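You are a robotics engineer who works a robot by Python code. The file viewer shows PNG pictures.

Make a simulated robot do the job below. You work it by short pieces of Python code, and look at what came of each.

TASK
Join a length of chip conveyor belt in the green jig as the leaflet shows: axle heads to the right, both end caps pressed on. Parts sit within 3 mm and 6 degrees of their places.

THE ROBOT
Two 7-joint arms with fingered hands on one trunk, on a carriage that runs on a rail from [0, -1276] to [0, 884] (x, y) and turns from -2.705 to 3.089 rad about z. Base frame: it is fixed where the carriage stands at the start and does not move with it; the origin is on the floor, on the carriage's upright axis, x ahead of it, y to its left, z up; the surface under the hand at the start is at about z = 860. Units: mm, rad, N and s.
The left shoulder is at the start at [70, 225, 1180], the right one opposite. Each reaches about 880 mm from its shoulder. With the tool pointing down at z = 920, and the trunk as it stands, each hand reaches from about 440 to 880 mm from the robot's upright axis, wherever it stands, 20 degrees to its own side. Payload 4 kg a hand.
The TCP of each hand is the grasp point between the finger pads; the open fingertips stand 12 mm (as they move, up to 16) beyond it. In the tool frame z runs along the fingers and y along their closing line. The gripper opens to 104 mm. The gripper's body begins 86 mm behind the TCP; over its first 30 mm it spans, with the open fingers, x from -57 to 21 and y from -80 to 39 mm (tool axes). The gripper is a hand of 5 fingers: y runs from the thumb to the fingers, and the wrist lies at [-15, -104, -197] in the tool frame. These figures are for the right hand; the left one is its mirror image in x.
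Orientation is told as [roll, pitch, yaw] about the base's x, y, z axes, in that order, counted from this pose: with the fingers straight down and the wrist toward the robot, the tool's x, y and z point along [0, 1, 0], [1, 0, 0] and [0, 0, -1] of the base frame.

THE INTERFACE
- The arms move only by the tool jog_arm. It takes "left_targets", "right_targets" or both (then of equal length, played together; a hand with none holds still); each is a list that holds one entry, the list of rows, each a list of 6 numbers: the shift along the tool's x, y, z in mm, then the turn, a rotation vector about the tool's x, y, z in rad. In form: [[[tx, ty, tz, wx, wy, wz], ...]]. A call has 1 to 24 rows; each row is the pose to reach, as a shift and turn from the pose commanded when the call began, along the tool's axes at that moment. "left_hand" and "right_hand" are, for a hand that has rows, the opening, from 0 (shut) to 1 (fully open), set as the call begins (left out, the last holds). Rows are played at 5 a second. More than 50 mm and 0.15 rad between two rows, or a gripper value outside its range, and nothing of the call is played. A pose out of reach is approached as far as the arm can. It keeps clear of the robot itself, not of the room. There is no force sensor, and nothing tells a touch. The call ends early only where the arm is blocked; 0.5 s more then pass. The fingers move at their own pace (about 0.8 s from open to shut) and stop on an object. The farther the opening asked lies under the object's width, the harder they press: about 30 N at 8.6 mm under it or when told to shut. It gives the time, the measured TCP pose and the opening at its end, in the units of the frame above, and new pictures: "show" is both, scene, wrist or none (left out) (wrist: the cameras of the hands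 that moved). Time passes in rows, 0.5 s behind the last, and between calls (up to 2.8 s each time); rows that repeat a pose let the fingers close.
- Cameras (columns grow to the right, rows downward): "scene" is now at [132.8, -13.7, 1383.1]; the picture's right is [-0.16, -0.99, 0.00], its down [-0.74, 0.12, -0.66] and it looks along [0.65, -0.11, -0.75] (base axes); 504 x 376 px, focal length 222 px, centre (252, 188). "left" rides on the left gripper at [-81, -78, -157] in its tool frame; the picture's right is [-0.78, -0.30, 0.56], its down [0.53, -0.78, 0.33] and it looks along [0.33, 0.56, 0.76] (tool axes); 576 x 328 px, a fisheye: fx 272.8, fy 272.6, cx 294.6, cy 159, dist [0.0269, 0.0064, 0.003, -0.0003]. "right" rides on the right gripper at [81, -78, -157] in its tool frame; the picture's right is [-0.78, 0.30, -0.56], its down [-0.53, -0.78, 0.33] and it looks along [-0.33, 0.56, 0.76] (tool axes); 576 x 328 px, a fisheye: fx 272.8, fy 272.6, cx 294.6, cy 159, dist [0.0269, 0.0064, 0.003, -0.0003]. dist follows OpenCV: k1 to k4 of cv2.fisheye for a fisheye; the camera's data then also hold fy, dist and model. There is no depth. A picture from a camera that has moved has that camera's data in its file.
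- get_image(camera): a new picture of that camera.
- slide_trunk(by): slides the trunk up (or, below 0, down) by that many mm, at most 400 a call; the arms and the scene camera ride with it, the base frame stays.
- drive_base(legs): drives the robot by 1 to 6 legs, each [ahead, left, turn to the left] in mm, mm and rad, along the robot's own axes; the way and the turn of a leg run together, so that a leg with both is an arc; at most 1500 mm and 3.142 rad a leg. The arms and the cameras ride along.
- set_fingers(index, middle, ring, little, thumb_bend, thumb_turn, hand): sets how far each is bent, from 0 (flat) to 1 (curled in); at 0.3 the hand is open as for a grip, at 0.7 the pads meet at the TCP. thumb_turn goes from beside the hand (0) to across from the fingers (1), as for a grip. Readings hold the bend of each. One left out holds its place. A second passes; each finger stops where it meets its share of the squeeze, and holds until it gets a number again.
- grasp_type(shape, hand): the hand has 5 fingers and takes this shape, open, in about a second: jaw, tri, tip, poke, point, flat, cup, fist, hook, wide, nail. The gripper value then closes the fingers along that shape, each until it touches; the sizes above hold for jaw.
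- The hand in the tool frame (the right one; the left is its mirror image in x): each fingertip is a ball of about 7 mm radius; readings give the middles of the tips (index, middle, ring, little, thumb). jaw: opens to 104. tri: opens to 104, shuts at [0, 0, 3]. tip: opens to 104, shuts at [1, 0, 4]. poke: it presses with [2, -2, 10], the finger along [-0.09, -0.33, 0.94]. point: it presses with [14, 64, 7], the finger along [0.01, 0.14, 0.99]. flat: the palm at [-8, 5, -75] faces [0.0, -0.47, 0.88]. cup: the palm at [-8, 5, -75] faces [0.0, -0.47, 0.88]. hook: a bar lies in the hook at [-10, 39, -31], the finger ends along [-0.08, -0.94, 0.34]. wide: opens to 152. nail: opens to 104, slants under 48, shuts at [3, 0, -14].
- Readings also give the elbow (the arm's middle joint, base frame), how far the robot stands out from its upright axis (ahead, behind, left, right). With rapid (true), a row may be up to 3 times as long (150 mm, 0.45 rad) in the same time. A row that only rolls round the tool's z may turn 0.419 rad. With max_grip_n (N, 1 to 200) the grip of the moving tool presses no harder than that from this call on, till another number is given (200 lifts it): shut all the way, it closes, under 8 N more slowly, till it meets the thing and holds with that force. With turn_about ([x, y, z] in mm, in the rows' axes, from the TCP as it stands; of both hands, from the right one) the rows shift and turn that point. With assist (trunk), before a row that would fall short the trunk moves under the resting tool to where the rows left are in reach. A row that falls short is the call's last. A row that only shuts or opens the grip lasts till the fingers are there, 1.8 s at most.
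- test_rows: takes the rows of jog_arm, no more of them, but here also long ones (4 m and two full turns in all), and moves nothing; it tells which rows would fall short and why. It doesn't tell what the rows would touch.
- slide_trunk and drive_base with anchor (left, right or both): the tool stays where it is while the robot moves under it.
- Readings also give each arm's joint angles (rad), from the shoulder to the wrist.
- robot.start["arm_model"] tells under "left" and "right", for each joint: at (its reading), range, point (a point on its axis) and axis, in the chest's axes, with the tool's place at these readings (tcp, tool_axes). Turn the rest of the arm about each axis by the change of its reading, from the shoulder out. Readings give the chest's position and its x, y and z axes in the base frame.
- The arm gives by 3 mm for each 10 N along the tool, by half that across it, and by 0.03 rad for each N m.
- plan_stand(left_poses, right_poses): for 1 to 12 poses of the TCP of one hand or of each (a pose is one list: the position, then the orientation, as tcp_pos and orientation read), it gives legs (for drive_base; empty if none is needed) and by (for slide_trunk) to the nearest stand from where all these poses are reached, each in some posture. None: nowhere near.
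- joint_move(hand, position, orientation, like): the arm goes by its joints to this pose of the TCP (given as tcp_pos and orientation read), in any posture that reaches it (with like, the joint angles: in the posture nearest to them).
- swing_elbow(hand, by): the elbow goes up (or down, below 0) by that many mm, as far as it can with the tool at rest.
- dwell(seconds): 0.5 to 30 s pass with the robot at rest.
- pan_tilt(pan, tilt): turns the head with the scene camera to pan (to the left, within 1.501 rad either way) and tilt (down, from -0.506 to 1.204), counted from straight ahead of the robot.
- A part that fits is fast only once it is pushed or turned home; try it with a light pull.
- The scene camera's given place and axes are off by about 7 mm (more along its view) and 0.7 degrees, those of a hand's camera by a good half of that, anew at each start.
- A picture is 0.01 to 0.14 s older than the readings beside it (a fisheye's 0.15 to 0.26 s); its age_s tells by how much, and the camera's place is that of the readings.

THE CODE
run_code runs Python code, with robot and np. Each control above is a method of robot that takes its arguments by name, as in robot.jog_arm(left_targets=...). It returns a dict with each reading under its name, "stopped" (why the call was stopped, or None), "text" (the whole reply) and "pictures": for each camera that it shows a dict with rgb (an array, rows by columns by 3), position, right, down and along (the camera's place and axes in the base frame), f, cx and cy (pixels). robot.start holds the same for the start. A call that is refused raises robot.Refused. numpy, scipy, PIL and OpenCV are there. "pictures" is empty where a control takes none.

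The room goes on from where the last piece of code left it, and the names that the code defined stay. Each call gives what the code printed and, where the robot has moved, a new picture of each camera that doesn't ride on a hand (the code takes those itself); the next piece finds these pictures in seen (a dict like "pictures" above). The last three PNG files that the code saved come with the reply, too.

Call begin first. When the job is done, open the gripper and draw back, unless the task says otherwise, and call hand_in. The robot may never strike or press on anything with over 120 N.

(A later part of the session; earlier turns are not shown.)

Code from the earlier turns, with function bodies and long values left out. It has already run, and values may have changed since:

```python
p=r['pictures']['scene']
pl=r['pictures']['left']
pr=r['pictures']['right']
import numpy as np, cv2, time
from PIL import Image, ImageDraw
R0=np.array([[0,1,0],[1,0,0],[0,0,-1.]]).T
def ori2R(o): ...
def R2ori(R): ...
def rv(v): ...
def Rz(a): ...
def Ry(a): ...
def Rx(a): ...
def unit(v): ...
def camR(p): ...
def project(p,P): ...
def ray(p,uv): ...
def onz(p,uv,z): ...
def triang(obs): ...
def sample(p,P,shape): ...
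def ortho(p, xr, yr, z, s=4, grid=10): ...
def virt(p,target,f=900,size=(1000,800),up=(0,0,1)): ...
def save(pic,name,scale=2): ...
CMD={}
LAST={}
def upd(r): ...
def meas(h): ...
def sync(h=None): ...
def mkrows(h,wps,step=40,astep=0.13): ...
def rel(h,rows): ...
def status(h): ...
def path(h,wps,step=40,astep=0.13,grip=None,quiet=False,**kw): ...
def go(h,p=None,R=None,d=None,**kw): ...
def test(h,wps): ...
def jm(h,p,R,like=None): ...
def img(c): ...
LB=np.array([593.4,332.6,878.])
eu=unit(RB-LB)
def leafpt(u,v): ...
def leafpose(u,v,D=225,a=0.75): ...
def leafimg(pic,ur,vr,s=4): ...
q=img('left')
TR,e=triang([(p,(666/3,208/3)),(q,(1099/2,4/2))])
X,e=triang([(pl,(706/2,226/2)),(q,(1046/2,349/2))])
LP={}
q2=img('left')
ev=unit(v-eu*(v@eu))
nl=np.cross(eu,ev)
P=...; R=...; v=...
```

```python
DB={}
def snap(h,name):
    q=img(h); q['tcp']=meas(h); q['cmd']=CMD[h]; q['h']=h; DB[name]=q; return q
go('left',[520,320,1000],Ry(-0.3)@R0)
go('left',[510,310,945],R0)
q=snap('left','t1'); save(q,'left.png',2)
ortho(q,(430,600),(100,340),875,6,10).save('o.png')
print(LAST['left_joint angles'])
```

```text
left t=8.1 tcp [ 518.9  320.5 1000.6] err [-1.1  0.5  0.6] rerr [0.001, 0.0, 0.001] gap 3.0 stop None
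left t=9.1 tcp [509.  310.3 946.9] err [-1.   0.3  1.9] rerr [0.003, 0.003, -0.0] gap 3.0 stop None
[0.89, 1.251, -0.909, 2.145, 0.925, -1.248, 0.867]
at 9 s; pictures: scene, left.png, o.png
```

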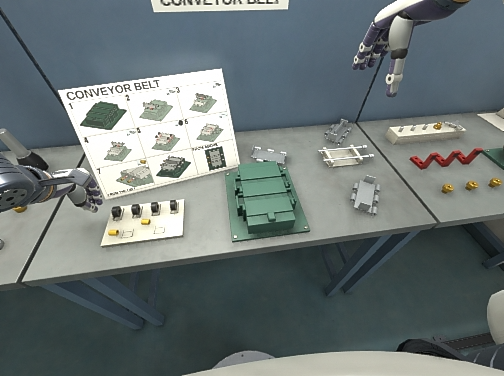

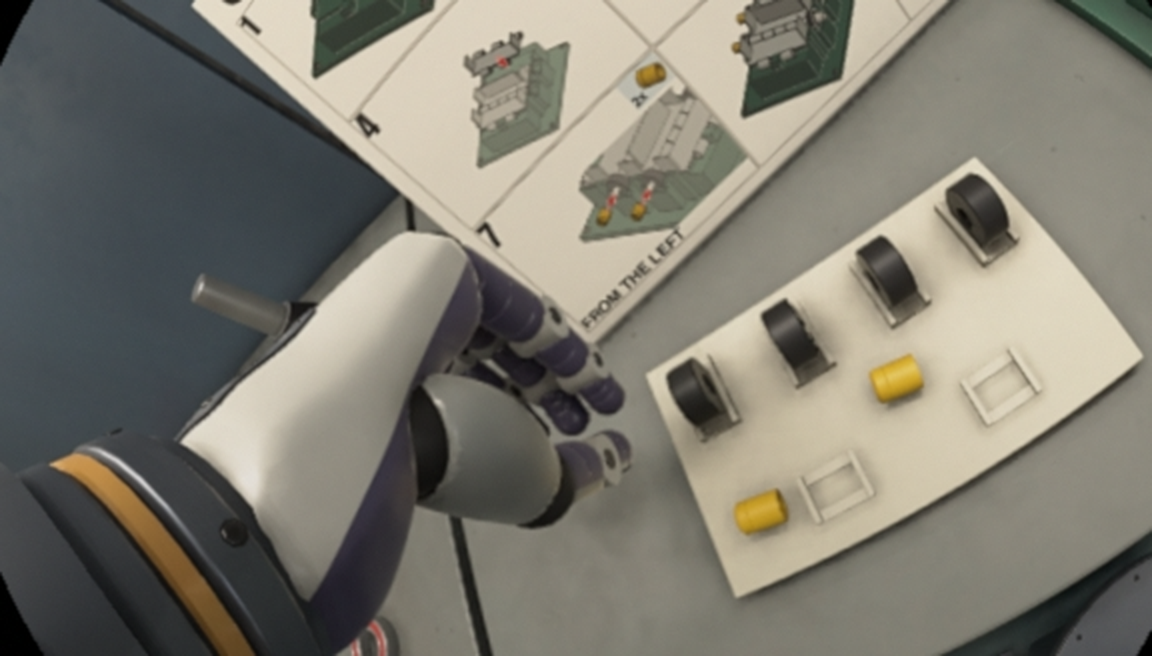

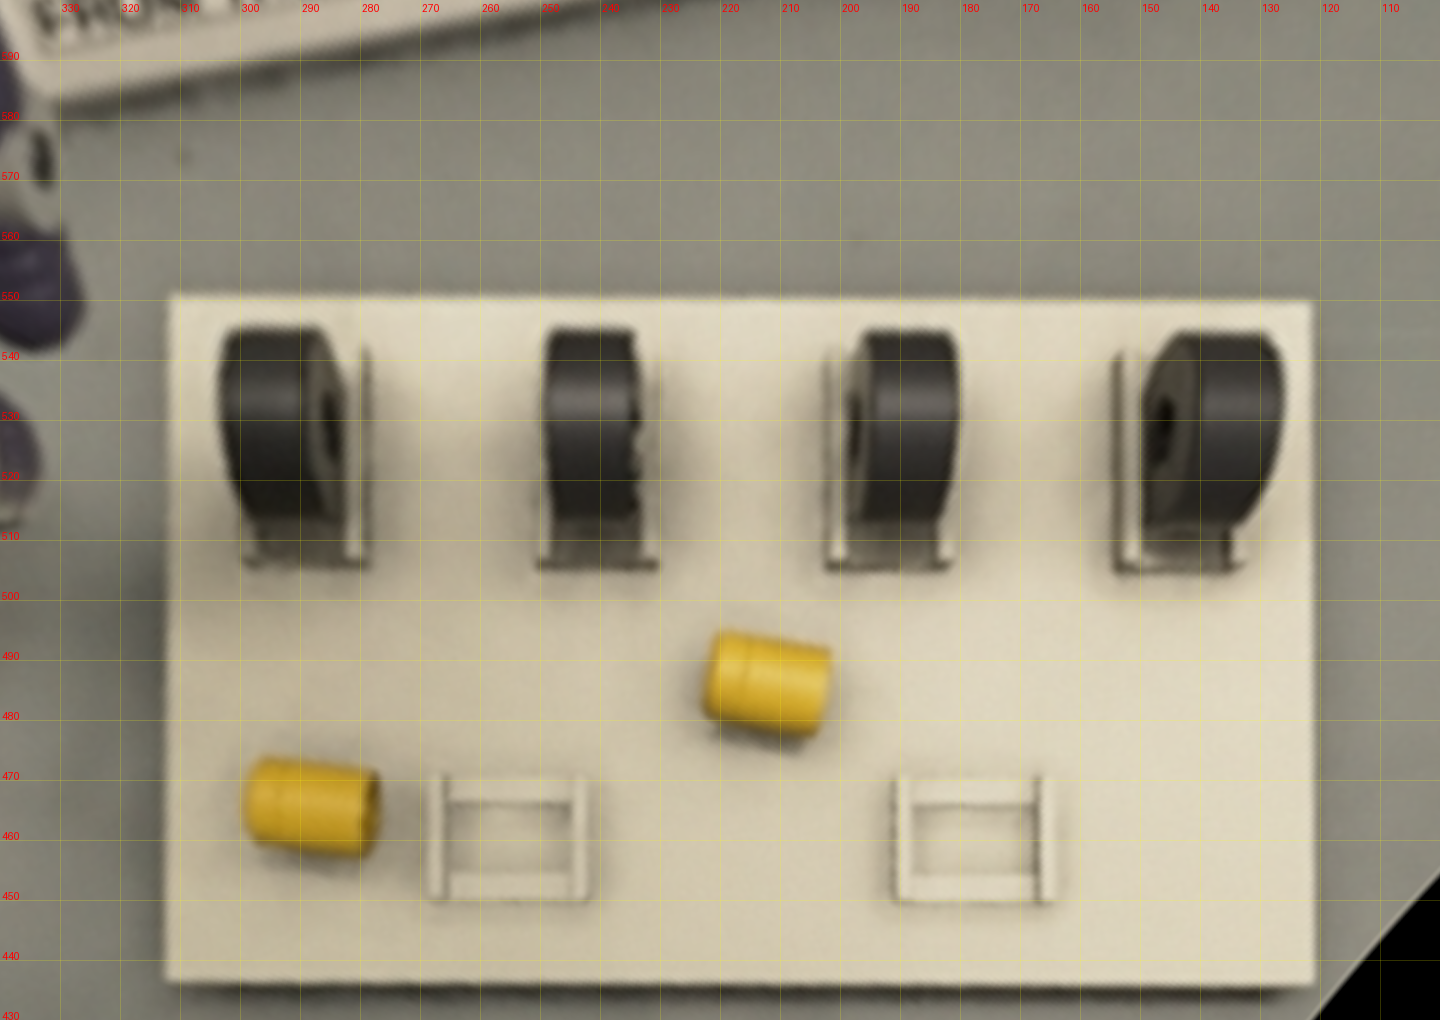

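```python
DB['la']=LP['a']; DB['lb']=LP['b']; DB['lc']=LP['c']; DB['l0']=pl
for k in ['la','lb','lc','l0']: DB[k]['h']='left'
views=[('t2',[520,230,960],0.6),('t3',[560,170,980],1.1),('t4',[500,130,990],0.0),('t5',[500,130,990],-0.6),('t6',[520,0,1000],0.0)]
for nm,P,yaw in views:
    R=Rz(yaw)@R0
    r=test('left',[(P,R)])
    if 'every row is in reach' not in r['text']: continue
    go('left',P,R); snap('left',nm)
def sheet(names,fn,scale=1,cols=2):
    ims=[Image.fromarray(DB[n]['rgb']) for n in names if n in DB]
    w,h=int(576*scale),int(328*scale); S=Image.new('RGB',(w*cols,h*((len(ims)+cols-1)//cols)))
    for i,im in enumerate(ims): S.paste(im.resize((w,h),Image.LANCZOS),(w*(i%cols),h*(i//cols)))
    S.save(fn)
sheet([v[0] for v in views],'s.png',1.3)
```

```text
every row is in reach
left fingertips at the last pose, as now bent (base frame): [[531.0, 231.0, 956.0], [521.0, 245.0, 957.0], [511.0, 259.0, 961.0], [505.0, 272.0, 973.0], [511.0, 224.0, 958.0]]
left t=10.6 tcp [519.1 229.6 960.5] err [-0.9 -0.4  0.5] rerr [0.0, -0.002, 0.004] gap 3.0 stop None
every row is in reach
left fingertips at the last pose, as now bent (base frame): [[569.0, 176.0, 976.0], [554.0, 184.0, 977.0], [539.0, 192.0, 981.0], [526.0, 200.0, 993.0], [555.0, 161.0, 978.0]]
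left t=11.9 tcp [558.9 169.4 981.8] err [-1.1 -0.6  1.8] rerr [0.002, 0.001, 0.005] gap 3.0 stop None
every row is in reach
left fingertips at the last pose, as now bent (base frame): [[509.0, 124.0, 986.0], [509.0, 141.0, 987.0], [509.0, 158.0, 991.0], [511.0, 173.0, 1003.0], [489.0, 130.0, 988.0]]
left t=14.1 tcp [499.2 129.3 991.6] err [-0.8 -0.7  1.6] rerr [0.003, -0.005, 0.0] gap 3.0 stop None
every row is in reach
left fingertips at the last pose, as now bent (base frame): [[504.0, 119.0, 986.0], [514.0, 133.0, 987.0], [523.0, 147.0, 991.0], [533.0, 159.0, 1003.0], [491.0, 136.0, 988.0]]
left t=15.4 tcp [499.1 129.3 991.3] err [-0.9 -0.7  1.3] rerr [0.003, -0.002, -0.001] gap 3.0 stop None
every row is in reach
left fingertips at the last pose, as now bent (base frame): [[529.0, -6.0, 996.0], [529.0, 11.0, 997.0], [529.0, 28.0, 1001.0], [531.0, 43.0, 1013.0], [509.0, 0.0, 998.0]]
left t=16.9 tcp [ 519.7   -2.  1000.2] err [-0.3 -2.   0.2] rerr [0.003, -0.003, 0.003] gap 3.0 stop None
at 17 s; pictures: scene, s.png
```

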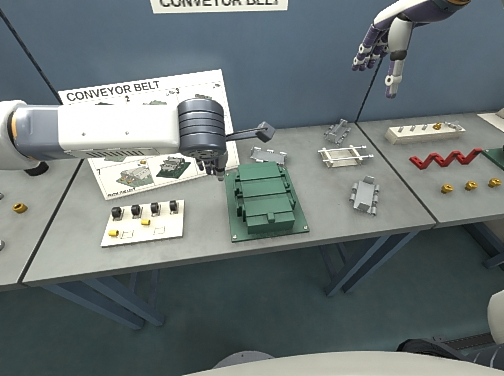

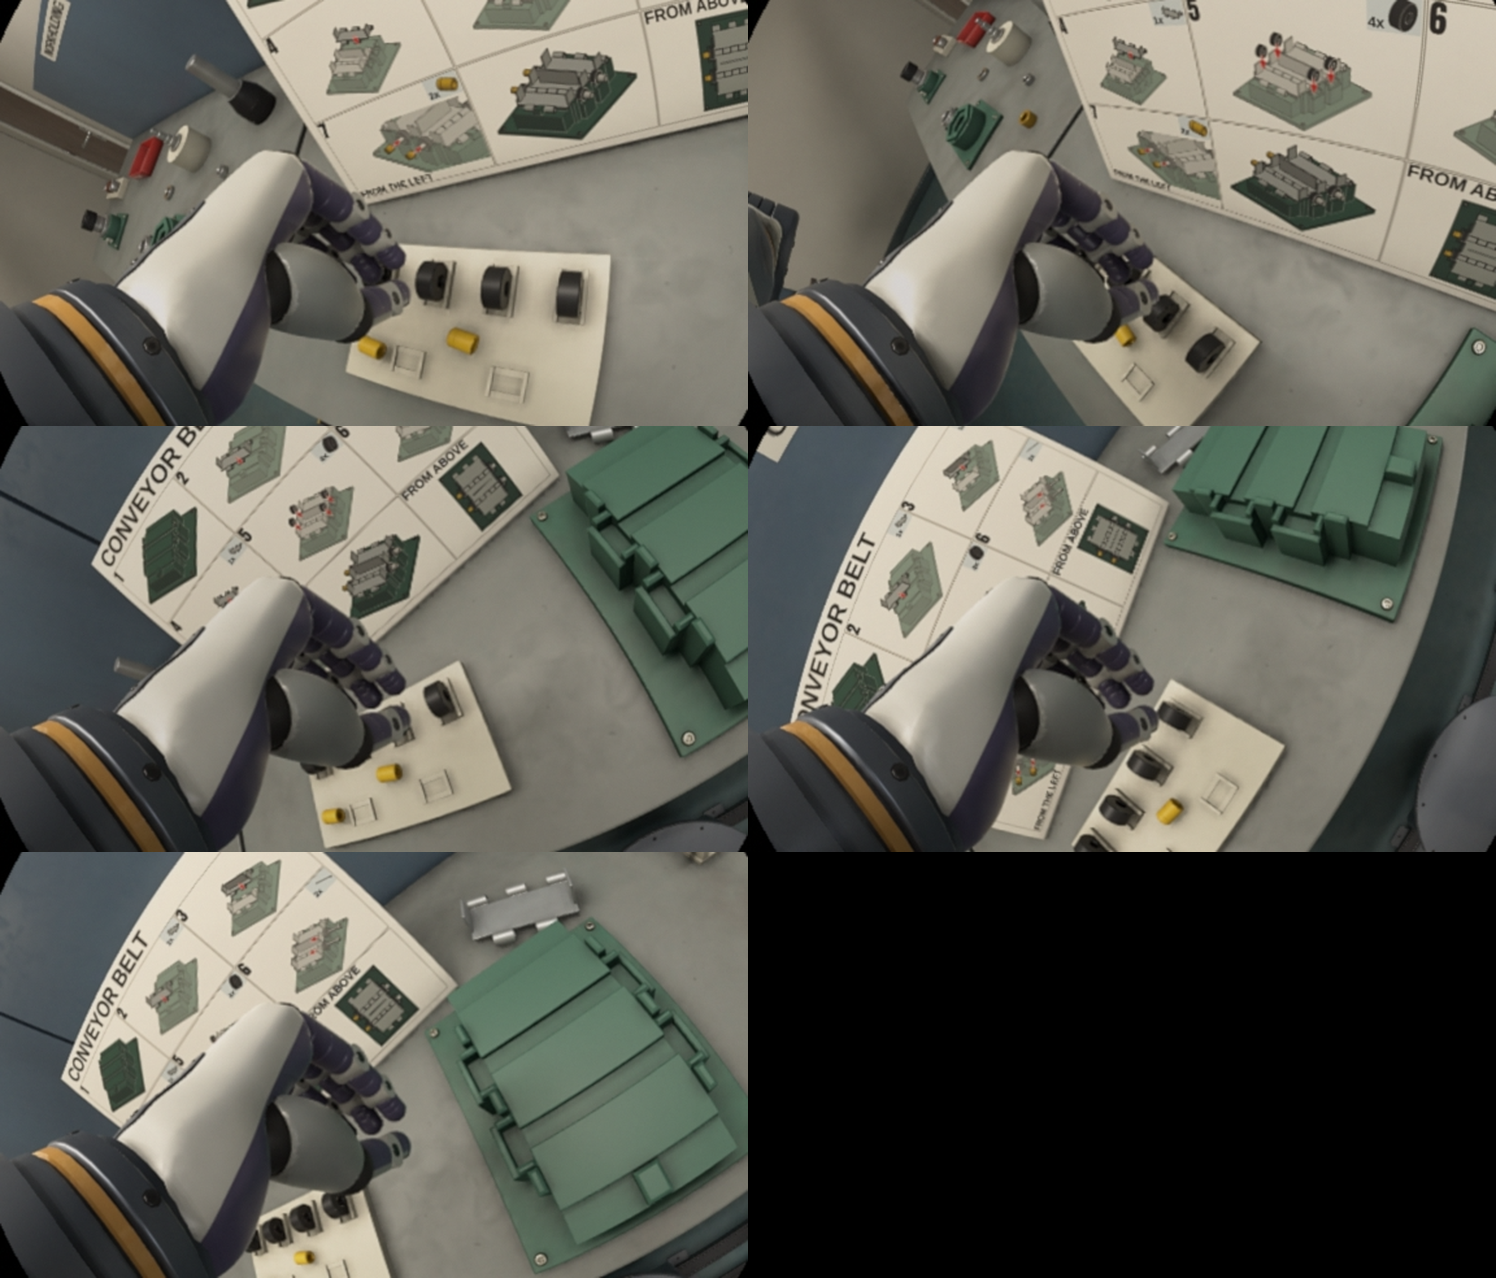

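```python
views=[('t7',[560,-60,985],0.6),('t8',[560,-40,985],-0.6),('t9',[580,0,975],0.0)]
for nm,P,yaw in views:
    R=Rz(yaw)@R0
    r=robot.test_rows(left_targets=[rel('left',[(np.array(P,float),R)])])
    if 'every row is in reach' not in r['text']: print(r['text']); continue
    go('left',P,R); snap('left',nm)
go('left',[500,250,1050],R0)
go('right',[520,-300,1100],R0,grip=0.05)
views2=[('r1',[550,-220,980],0.0),('r2',[560,-170,985],-0.6),('r3',[560,-190,985],0.6)]
for nm,P,yaw in views2:
    R=Rz(yaw)@R0
    r=robot.test_rows(right_targets=[rel('right',[(np.array(P,float),R)])])
    if 'every row is in reach' not in r['text']: print(r['text']); continue
    go('right',P,R); snap('right',nm); print(LAST['right_joint angles'])
sheet([v[0] for v in views+views2],'s.png',1.3)
```

```text
left t=18.5 tcp [559.3 -60.2 986.2] err [-0.7 -0.2  1.2] rerr [-0.003, 0.004, 0.002] gap 3.0 stop None
left t=21.0 tcp [560.  -39.6 986.5] err [0.  0.4 1.5] rerr [-0.004, 0.0, 0.003] gap 3.0 stop None
left t=22.5 tcp [580.2   1.4 977.4] err [0.2 1.4 2.4] rerr [-0.006, -0.001, 0.004] gap 3.0 stop None
left t=24.4 tcp [ 499.   250.  1051.4] err [-1.   0.   1.4] rerr [-0.006, -0.003, 0.002] gap 3.0 stop None
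right t=25.5 tcp [ 520.2 -300.6 1099.3] err [ 0.2 -0.6 -0.7] rerr [0.002, 0.001, 0.001] gap 37.3 stop None
right t=26.9 tcp [ 549.7 -219.   979.9] err [-0.3  1.  -0.1] rerr [0.002, 0.001, 0.001] gap 4.0 stop None
[1.108, 0.93, -1.002, 2.058, -2.271, 1.501, -2.176]
right t=28.4 tcp [ 561.2 -169.   985.6] err [1.2 1.  0.6] rerr [0.001, -0.003, -0.002] gap 4.7 stop None
[1.316, 0.639, -1.236, 1.937, -2.368, 1.927, -1.494]
right t=31.0 tcp [ 559.6 -190.9  985.6] err [-0.4 -0.9  0.6] rerr [-0.005, -0.006, 0.002] gap 4.7 stop None
[1.337, 0.981, -1.248, 1.913, -1.857, 1.119, -2.808]
at 31 s; pictures: scene, s.png
```

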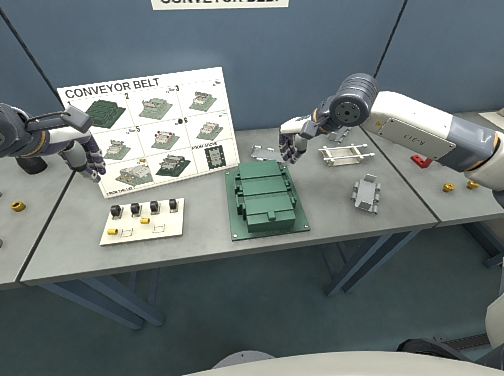

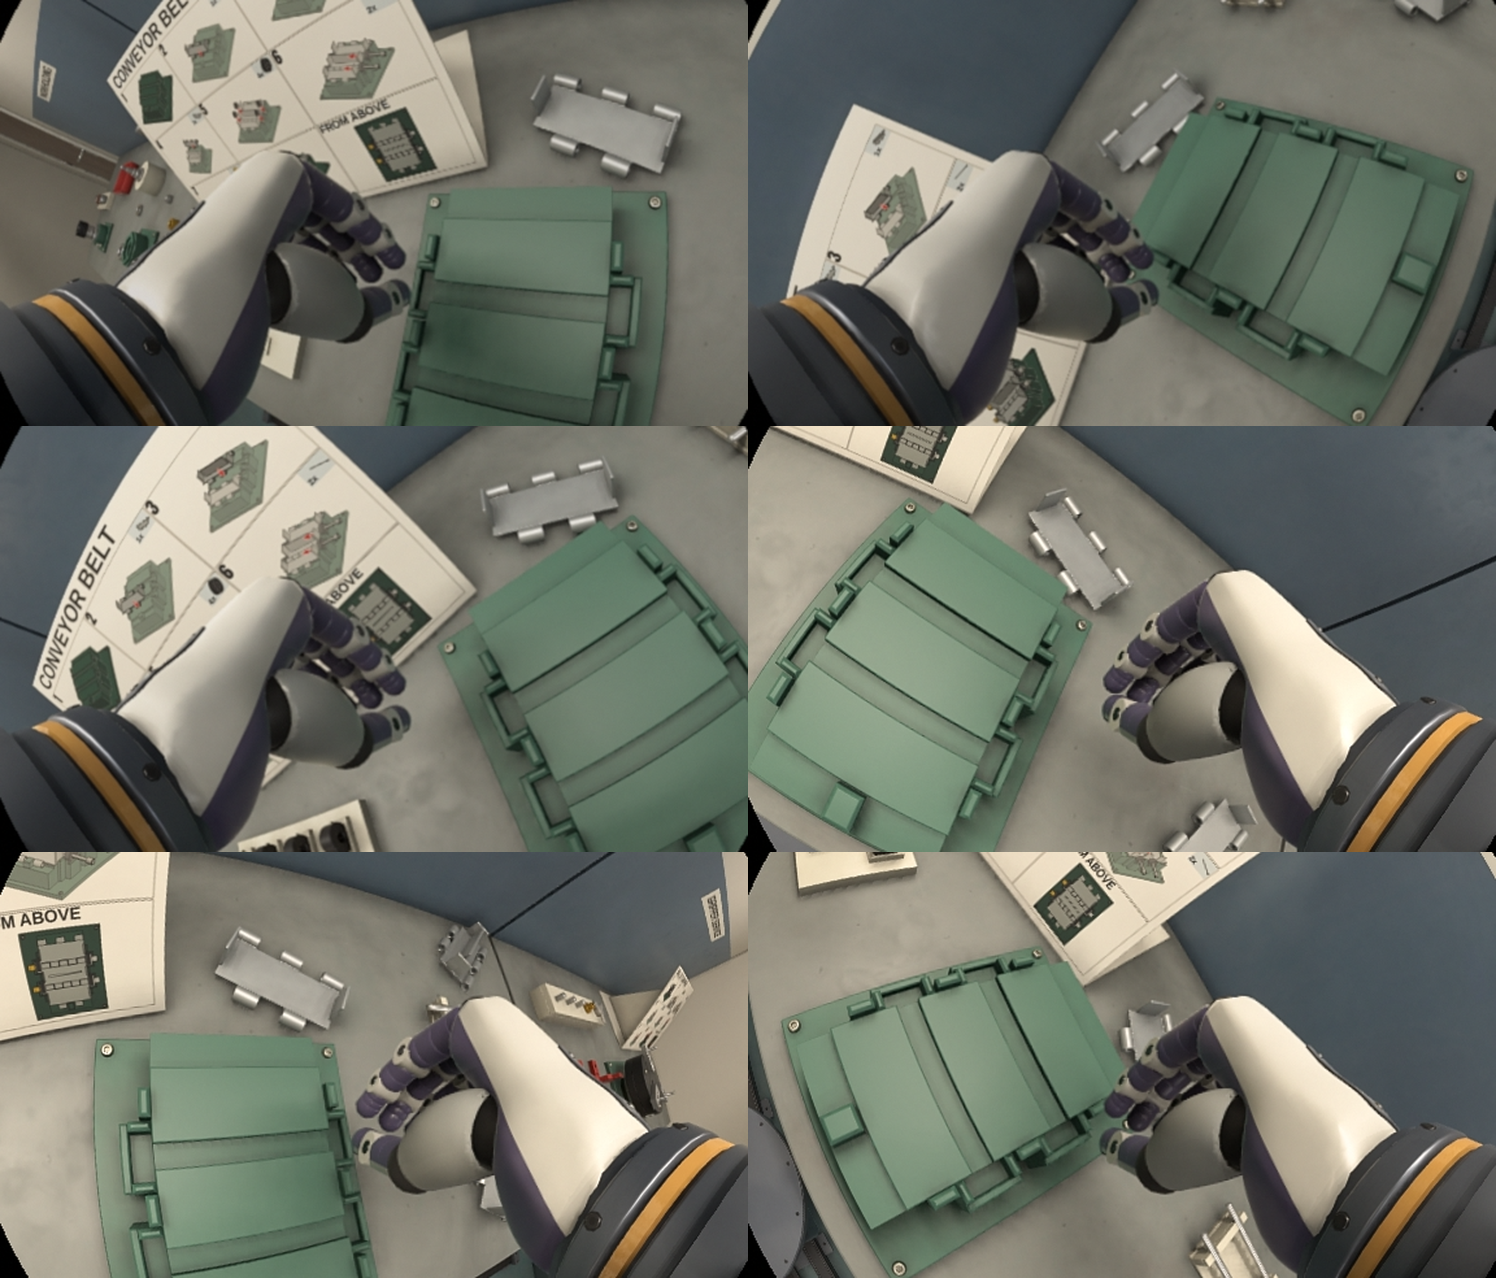

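```python
views2=[('r4',[520,-330,1000],0.3),('r5',[500,-480,950],0.0),('r6',[500,-440,950],-0.7),('r7',[640,-490,970],0.0),('r8',[650,-440,970],-0.7),('r9',[760,-520,960],-0.3),('r10',[740,-480,970],0.5),('r11',[710,-260,960],0.0)]
for nm,P,yaw in views2:
    R=Rz(yaw)@R0
    r=robot.test_rows(right_targets=[rel('right',[(np.array(P,float),R)])])
    if 'every row is in reach' not in r['text']: print(nm,r['text']); continue
    go('right',P,R); snap('right',nm); print(LAST['right_joint angles'])
sheet([v[0] for v in views2],'s.png',1.3)
```

```text
right t=32.2 tcp [ 520.1 -331.1  999. ] err [ 0.1 -1.1 -1. ] rerr [0.002, -0.004, 0.003] gap 4.7 stop None
[1.288, 1.354, -1.18, 2.019, -1.812, 1.093, -2.747]
right t=33.5 tcp [ 500.2 -480.5  949. ] err [ 0.2 -0.5 -1. ] rerr [-0.002, 0.002, -0.006] gap 4.7 stop None
[1.138, 1.588, -1.223, 1.874, -1.82, 0.878, -2.759]
right t=35.3 tcp [ 500.2 -440.8  950.8] err [ 0.2 -0.8  0.8] rerr [-0.002, -0.007, 0.0] gap 4.7 stop None
[1.189, 1.414, -1.243, 2.056, -2.285, 1.41, -1.749]
right t=37.0 tcp [ 639.4 -489.8  970.9] err [-0.6  0.2  0.9] rerr [0.004, -0.001, -0.001] gap 4.7 stop None
[1.271, 1.164, -1.161, 1.339, -1.817, 1.033, -2.971]
right t=38.7 tcp [ 649.3 -440.8  971.2] err [-0.7 -0.8  1.2] rerr [-0.001, -0.004, -0.002] gap 4.7 stop None
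[1.351, 1.012, -1.271, 1.48, -2.29, 1.4, -1.97]
right t=40.1 tcp [ 759.1 -519.   959.7] err [-0.9  1.  -0.3] rerr [0.002, 0.003, 0.002] gap 4.8 stop None
[1.442, 0.675, -1.189, 0.51, -1.957, 0.986, -3.016]
r10 right hand would fall short: row 1 (row 1: joint 7 at its end (1 is at the shoulder); short by 45.0 mm and 0.785 rad; no clear posture reaches the last pose from here; it does with the tool turned by [-0.14, -0.506, 0.0] rad about the base axes; with assist the robot looks for a place from which the rows are in reach)
right fingertips at the last pose, as now bent (base frame): [[745.0, -470.0, 967.0], [753.0, -486.0, 967.0], [762.0, -500.0, 970.0], [771.0, -512.0, 983.0], [731.0, -485.0, 968.0]]
right t=42.0 tcp [ 709.3 -260.4  960.3] err [-0.7 -0.4  0.3] rerr [-0.005, -0.004, -0.003] gap 4.8 stop None
[1.367, 0.735, -1.29, 1.37, -2.138, 1.154, -2.471]
at 42 s; pictures: scene, s.png
```

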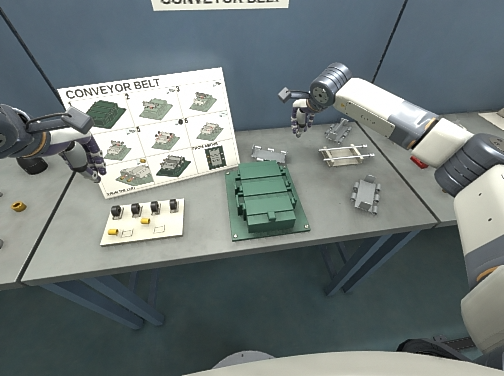

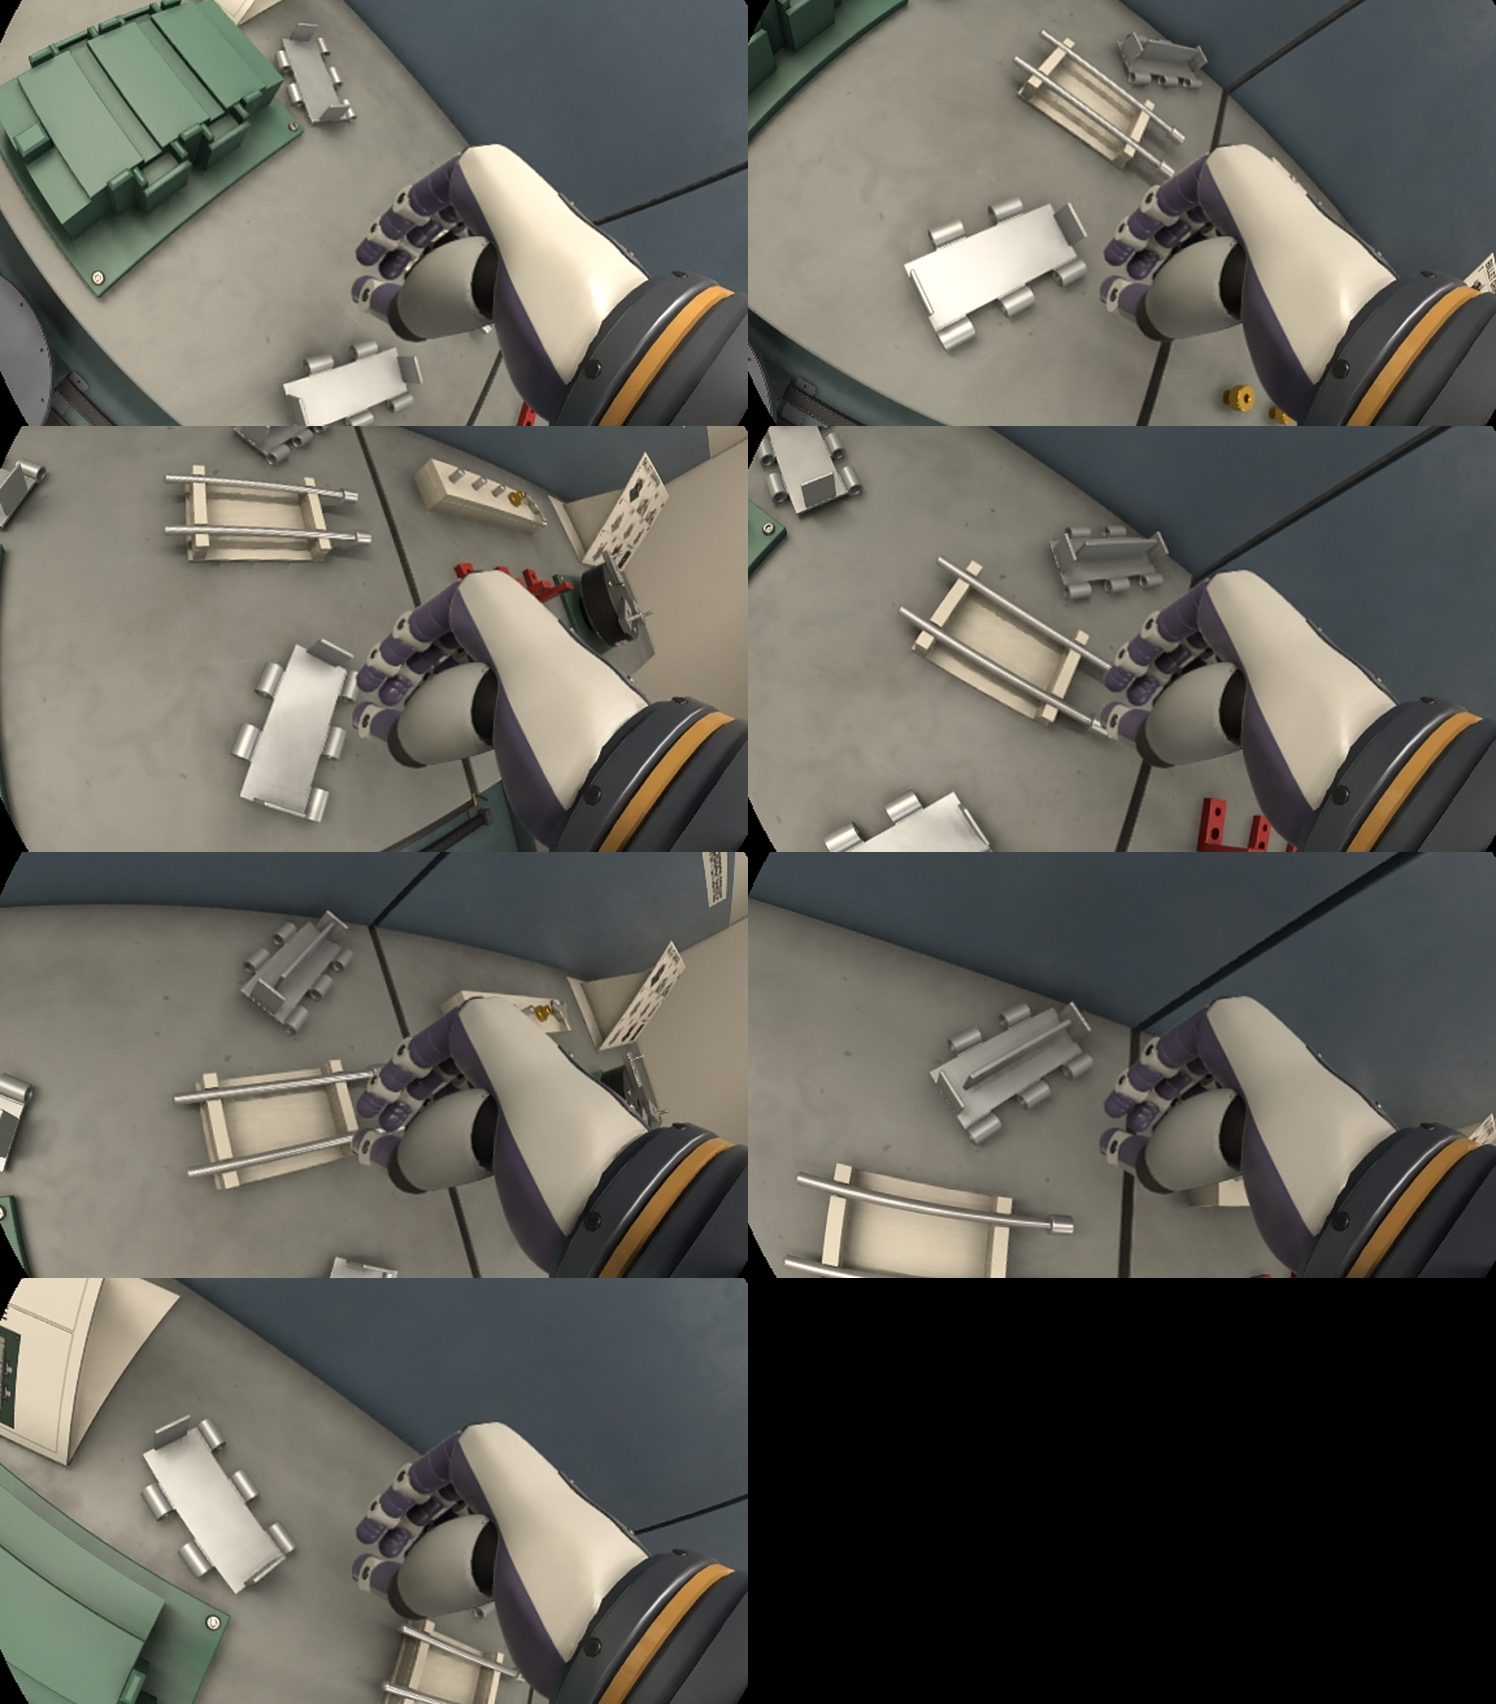

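```python
from scipy.optimize import least_squares
import pickle
DB['r0']=pr; pr['h']='right'
CAL={'left':np.zeros(6),'right':np.zeros(6)}
VD={}
def corr(q,cal=None,vd=None):
    c=CAL[q['h']] if cal is None else cal
    R=camR(q); U,_,Vt=np.linalg.svd(R); R=U@Vt
    pos=q['position']+R@c[:3]; R2=R@rv(c[3:])
    if vd is not None:
        piv=q['position']+R@np.array([0,0,150.])
        D=rv(vd[3:]); pos=piv+D@(pos-piv)+vd[:3]; R2=D@R2
    o=dict(q); o.update(position=pos,right=R2[:,0],down=R2[:,1],along=R2[:,2]); return o
def V(n): return corr(DB[n],vd=VD.get(n))
ml=np.ones((328,576),np.uint8)
cv2.fillPoly(ml,[np.array([(0,215),(85,205),(195,108),(240,112),(285,145),(322,195),(325,245),(270,275),(215,265),(190,328),(0,328)],np.int32)],0)
MASK={'left':ml,'right':np.ones((328,576),np.uint8)}
cv2.fillPoly(MASK['right'],[np.array([(576,205),(500,200),(392,104),(350,108),(300,140),(262,190),(260,245),(310,275),(370,260),(395,328),(576,328)],np.int32)],0)
def patch(q,X,e1,e2,half,s=3):
    g=np.arange(-half*s,half*s+1)/s; A,B=np.meshgrid(g,g)
    PP=X+np.outer(A.ravel(),e1)+np.outer(B.ravel(),e2)
    uv=project(q,PP)
    ok=(uv[:,0]>2)&(uv[:,0]<573)&(uv[:,1]>2)&(uv[:,1]<325)
    if not ok.all(): return None
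    if not MASK[q['h']][uv[:,1].astype(int),uv[:,0].astype(int)].all(): return None
    return cv2.cvtColor(sample(q,PP,A.shape),cv2.COLOR_RGB2GRAY).astype(np.float32)
def match(X,e1,e2,half,srch,names,thr=0.8,s=3):
    n=np.cross(e1,e2); c=[]
    for nm in names:
        q=V(nm); P=patch(q,X,e1,e2,half+srch,s)
        if P is None: continue
        d=q['position']-X; cs=abs(unit(d)@n)
        if cs<0.5: continue
        c.append((np.linalg.norm(d)/cs,nm,q,P))
    if len(c)<3: return {}
    c.sort(key=lambda t:t[0]); k=srch*s
    T=c[0][3][k:-k,k:-k]; out={}
    for _,nm,q,P in c:
        M=cv2.matchTemplate(P,T,cv2.TM_CCOEFF_NORMED); _,mx,_,(i,j)=cv2.minMaxLoc(M)
        if mx<thr or i in(0,2*k) or j in (0,2*k): continue
        di=0.5*(M[j,i-1]-M[j,i+1])/(M[j,i-1]-2*M[j,i]+M[j,i+1]); dj=0.5*(M[j-1,i]-M[j+1,i])/(M[j-1,i]-2*M[j,i]+M[j+1,i])
        out[nm]=project(q,X+e1*(i+di-k)/s+e2*(j+dj-k)/s)[0]
    return out if len(out)>=3 else {}
ex,ey,ez=np.eye(3)
PTS={}
for nm,X in dict(sBL=(639,-19.5,879),sFL=(414.6,-19,879),sBR=(639,-205,879),sFR=(414.6,-205,879)).items(): PTS[nm]=(np.array(X,float),ex,ey,8)
for nm,X in dict(tFL=(436,312,878),tFR=(436,122,878),tBL=(549,311,878),tBR=(549,122,878),cr1=(460,255,880),cr2=(460,178,880)).items(): PTS[nm]=(np.array(X,float),ex,ey,8 if nm[0]=='t' else 14)
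for u in (20,70,135,200,265,330,390):
    for v in (20,50,95,135,180,220,265): PTS['L%d_%d'%(u,v)]=(leafpt(u,v),eu,ev,16)
names=list(DB)
OBS={k:match(X,e1,e2,h,7,names) for k,(X,e1,e2,h) in PTS.items()}
OBS={k:o for k,o in OBS.items() if o}
for k,o in OBS.items():
    X,e=triang([(V(n),uv) for n,uv in o.items()]); print(k,X,len(o),'rms',np.sqrt(np.mean(np.square(e))).round(1), list(o) if k[0]!='L' else '')
```

```text
sBR [ 638.28 -203.93  868.97] 3 rms 1.3 ['r11', 't7', 'r0']
tFR [432.7  120.84 880.31] 3 rms 1.7 ['t5', 't4', 'r3']
tBR [552.32 122.43 870.34] 6 rms 1.1 ['t2', 't3', 't4', 'l0', 't9', 'r0']
L20_95 [651.48 324.02 955.46] 4 rms 0.8 
L70_20 [623.35 267.51 884.87] 3 rms 1.6 
L70_50 [638.6  270.43 913.72] 4 rms 1.3 
L70_95 [661.26 274.8  953.78] 4 rms 1.4 
L70_135 [681.73 279.52 988.63] 3 rms 0.3 
L135_20 [634.88 201.36 889.13] 4 rms 1.7 
L135_50 [651.51 205.38 914.85] 5 rms 1.5 
L135_95 [676.02 211.64 953.9 ] 3 rms 0.9 
L200_20 [649.23 141.44 891.76] 4 rms 1.0 
L200_50 [666.34 144.25 917.93] 5 rms 1.2 
L200_95 [690.77 148.57 956.37] 4 rms 1.4 
L200_135 [710.92 152.87 989.12] 3 rms 0.7 
L200_180 [ 733.33  156.37 1025.84] 3 rms 0.9 
L265_20 [663.74  75.61 891.87] 5 rms 1.3 
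L265_50 [680.54  79.25 918.46] 6 rms 1.6 
L265_95 [704.55  84.64 957.12] 6 rms 1.6 
L265_135 [723.31  90.37 991.22] 5 rms 1.4 
L265_180 [ 746.07   93.79 1026.81] 6 rms 1.3 
L265_220 [ 764.72   94.91 1060.79] 3 rms 1.9 
L330_20 [675.98   9.58 889.3 ] 8 rms 2.0 
L330_50 [695.85  14.62 916.69] 7 rms 1.2 
L330_95 [718.6   20.99 956.64] 6 rms 1.4 
L330_135 [737.5   26.27 990.54] 6 rms 1.3 
L330_180 [ 754.85   29.3  1027.23] 4 rms 0.9 
L330_265 [ 818.84   43.51 1089.91] 3 rms 0.9 
L390_20 [687.57 -49.09 894.54] 8 rms 2.0 
L390_50 [695.49 -43.33 923.62] 3 rms 1.5 
L390_95 [728.1  -38.14 957.01] 6 rms 1.7 
L390_135 [746.43 -32.79 990.49] 5 rms 0.7
at 42 s; pictures: none, as the robot has not moved
```

```python
def BA(OBS,verbose=True):
    keys=list(OBS); vs=sorted({n for o in OBS.values() for n in o})
    X0=np.array([triang([(V(n),uv) for n,uv in OBS[k].items()])[0] for k in keys])
    byv={n:([i for i,k in enumerate(keys) if n in OBS[k]],np.array([OBS[k][n] for k in keys if n in OBS[k]])) for n in vs}
    x0=np.r_[CAL['left'],CAL['right'],np.concatenate([VD.get(n,np.zeros(6)) for n in vs]),X0.ravel()]
    sc=np.array([4,4,4,.008,.008,.008]); sv=np.array([.5,.5,.5,.002,.002,.002])
    def f(x,raw=False):
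        cal={'left':x[:6],'right':x[6:12]}; vd=x[12:12+6*len(vs)].reshape(-1,6); X=x[12+6*len(vs):].reshape(-1,3)
        res=[]
        for j,n in enumerate(vs):
            q=corr(DB[n],cal[DB[n]['h']],vd[j]); idx,uv=byv[n]
            res.append((project(q,X[idx])-uv).ravel())
        res=np.concatenate(res)
        if raw: return res
        res=res/0.25; res=np.sign(res)*np.sqrt(2*4*(np.sqrt(1+res**2/4)-1))
        return np.r_[res,x[:6]/sc,x[6:12]/sc,(vd/sv).ravel()]
    s=least_squares(f,x0,x_scale='jac',max_nfev=25)
    x=s.x; CAL['left']=x[:6]; CAL['right']=x[6:12]
    for j,n in enumerate(vs): VD[n]=x[12+6*j:18+6*j]
    X=x[12+6*len(vs):].reshape(-1,3)
    r=f(x,True); cov=np.linalg.pinv(s.jac.T@s.jac); sd=np.sqrt(np.diag(cov))
    if verbose:
        print('n',len(r)//2,'rms',np.sqrt(np.mean(r**2)),'med',np.median(abs(r)))
        for h,o in (('left',0),('right',6)): print(h,CAL[h][:3],CAL[h][3:]*1000,'sd',sd[o:o+3],sd[o+3:o+6]*1000)
    return dict(zip(keys,X))
t0=time.time()
XS=BA(OBS)
for k in XS: PTS[k]=(XS[k],)+PTS[k][1:]
for k in ['sBL','sFL','sBR','sFR']: PTS[k]=(np.r_[PTS[k][0][:2],874],ex,ey,6)
for k in ['tFL','tFR','tBL','tBR']: PTS[k]=(np.r_[PTS[k][0][:2],874],ex,ey,6)
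OBS={k:match(X,e1,e2,h,5,names,0.75) for k,(X,e1,e2,h) in PTS.items()}
OBS={k:o for k,o in OBS.items() if o}
XS=BA(OBS)
for k in XS:
    if k[0]!='L': print(k,XS[k],list(OBS[k]))
print(time.time()-t0)
ortho(V('r1'),(390,660),(-230,0),874,4,10).save('o.png')
```

```text
n 148 rms 0.6212842530898418 med 0.11682940099439065
left [ 0.1  -4.53 -2.95] [-10.11  -0.51  -0.46] sd [0.57 0.56 0.5 ] [1.64 1.42 1.36]
right [ 0.76 -1.31 -2.65] [-5.06  6.78  1.32] sd [0.96 1.03 0.86] [2.66 2.53 2.15]
n 173 rms 0.38052700543273726 med 0.0993938343248928
left [-0.01 -3.93 -3.27] [-10.26   1.82  -0.32] sd [0.55 0.54 0.49] [1.49 1.36 1.26]
right [ 0.74  0.61 -2.19] [-2.42  7.62 -1.12] sd [0.88 1.   0.79] [2.52 2.42 2.05]
sBL [637.72 -19.46 871.27] ['r2', 't9', 't7', 'r1', 't6', 'l0', 'r3', 'r0']
sBR [ 638.28 -207.12  870.75] ['r11', 't7', 'r2', 'r0']
sFR [ 414.17 -205.57  869.79] ['r4', 't8', 'r0']
tBR [552.64 120.7  870.55] ['t2', 't3', 't4', 'l0', 't9', 'r0']
47.77689790725708
at 42 s; pictures: o.png
```

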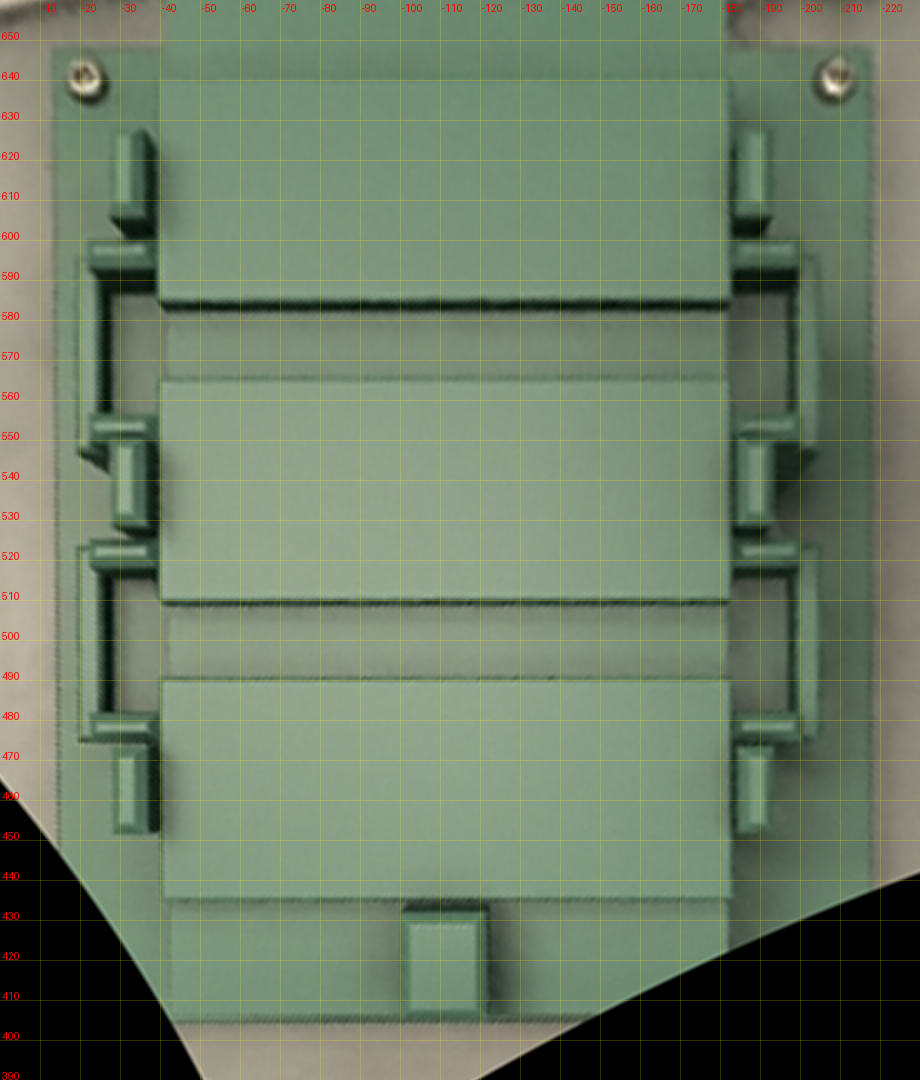

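```python
q=V('r1')
def lift(q,xy,z0,z):
    X=np.r_[xy,z0]; d=X-q['position']; return q['position']+d*(z-q['position'][2])/d[2]
def sweep(xy,z0,ref,names,half=7,zs=np.arange(860,945,1.0)):
    q=V(ref); best=[]
    for z in zs:
        X=lift(q,xy,z0,z); T=patch(q,X,ex,ey,half)
        if T is None: return None
        sc=[]
        for n in names:
            if n==ref: continue
            P=patch(V(n),X,ex,ey,half)
            if P is not None: sc.append(cv2.matchTemplate(P,T,cv2.TM_CCOEFF_NORMED)[0,0])
        best.append(np.mean(sc) if sc else -1)
    i=int(np.argmax(best)); return lift(q,xy,z0,zs[i]),round(float(best[i]),2)
jn=['r1','r2','r3','r4','t6','t7','t8','t9']
JP={}
for xy in [(615,-31),(540,-31),(462,-31),(615,-188),(540,-188),(462,-188),(418,-110),(597,-29),(597,-191),(522,-30),(522,-191),(478,-30),(478,-191),(490,-41),(490,-181),(565,-41),(565,-181),(435,-41),(435,-181),(510,-110),(490,-110),(565,-110),(500,-21),(570,-21),(500,-201),(570,-201)]:
    r=sweep(xy,874,'r1',jn,half=12 if xy==(418,-110) else 8); print(xy,r)
    if r: JP[xy]=r
```

```text
(615, -31) (array([589.18, -49.97, 921.  ]), 0.73)
(540, -31) (array([527.49, -49.97, 921.  ]), 0.36)
(462, -31) (array([463.3 , -49.57, 920.  ]), 0.52)
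(615, -188) (array([ 588.63, -178.93,  922.  ]), 0.57)
(540, -188) (array([ 526.95, -178.74,  923.  ]), 0.54)
(462, -188) (array([ 463.5 , -177.98,  927.  ]), 0.33)
(418, -110) (array([ 426.94, -114.85,  920.  ]), 0.56)
(597, -29) (array([576.3 , -46.68, 917.  ]), 0.8)
(597, -191) (array([ 577.26, -182.79,  915.  ]), 0.7)
(522, -30) (array([514.07, -46.3 , 914.  ]), 0.58)
(522, -191) (array([ 513.67, -182.59,  916.  ]), 0.49)
(478, -30) (array([476.74, -45.89, 913.  ]), 0.36)
(478, -191) (array([ 476.52, -181.78,  920.  ]), 0.29)
(490, -41) (array([486.82, -56.  , 915.  ]), 0.71)
(490, -181) (array([ 486.59, -173.85,  918.  ]), 0.7)
(565, -41) (array([549.49, -56.74, 917.  ]), 0.76)
(565, -181) (array([ 550.93, -174.66,  913.  ]), 0.75)
(435, -41) None
(435, -181) None
(510, -110) (array([ 503.42, -114.53,  917.  ]), 0.72)
(490, -110) (array([ 486.82, -114.32,  915.  ]), 0.81)
(565, -110) (array([ 549.49, -114.53,  917.  ]), 0.86)
(500, -21) (array([496.08, -36.01, 908.  ]), 0.75)
(570, -21) (array([557.1 , -36.01, 908.  ]), 0.76)
(500, -201) (array([ 495.62, -191.95,  912.  ]), 0.2)
(570, -201) (array([ 557.1, -192.9,  908. ]), 0.38)
at 42 s; pictures: none, as the robot has not moved
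```

```python
for k in XS: PTS[k]=(XS[k],)+PTS[k][1:]
PTS['sFL']=(np.array([414,-18,871.]),ex,ey,6)
for k,X in dict(tFL=(435,315),tFR=(435,120.5),tBL=(553,315)).items(): PTS[k]=(np.r_[X,870.5],ex,ey,6)
for i,(xy,(X,s)) in enumerate(JP.items()):
    if xy[1] in(-31,-188,-29,-191,-30) or xy==(418,-110):
        z=922 if xy[1] in (-31,-188,-110) else 916
        PTS['j%d'%i]=(lift(V('r1'),xy,874,z),ex,ey,13 if xy[1]==-110 else 10)
OBS={k:match(X,e1,e2,h,3,names,0.75 if k[0]!='j' else 0.8) for k,(X,e1,e2,h) in PTS.items()}
OBS={k:o for k,o in OBS.items() if o}
XS=BA(OBS)
for k in XS:
    if k[0]!='L': print(k,XS[k],list(OBS[k]))
a=ortho(V('r1'),(400,640),(-210,-20),916,4,10); b=ortho(V('t6'),(400,640),(-210,-20),916,4,10)
S=Image.new('RGB',(a.width*2,a.height)); S.paste(a,(0,0)); S.paste(b,(a.width,0)); S.save('o.png')
save(virt(V('r4'),(520,-170,900),f=1300,size=(1200,800)),'v1.png',1)
save(virt(V('t5'),(520,-50,900),f=1300,size=(1200,800)),'v2.png',1)
```

```text
n 188 rms 0.22587564969847648 med 0.10217748801699145
left [-0.47 -3.16 -3.33] [-7.03  1.53 -4.19] sd [0.56 0.52 0.49] [1.46 1.34 1.23]
right [ 0.17  1.45 -1.63] [ 2.04  9.77 -0.75] sd [0.74 0.85 0.73] [2.24 2.04 1.77]
sBL [637.87 -18.78 871.5 ] ['t3', 'r2', 't9', 't7', 't6', 'l0', 't5', 'r0']
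sBR [ 638.97 -207.22  871.88] ['r11', 't7', 'r2', 'r0']
sFR [ 414.78 -203.85  870.02] ['r3', 'r4', 't8', 'r0']
tBR [552.94 121.36 870.34] ['t2', 't3', 't4', 'l0', 't9', 'r0']
j0 [588.79 -50.8  923.79] ['r2', 't9', 't6']
j3 [ 589.92 -178.92  920.01] ['t7', 'r1', 'r0']
j4 [ 527.82 -179.1   919.77] ['t7', 'r1', 'r3', 'r0']
j5 [ 463.93 -177.78  920.54] ['r3', 'r4', 'r0']
at 42 s; pictures: o.png, v1.png, v2.png
```

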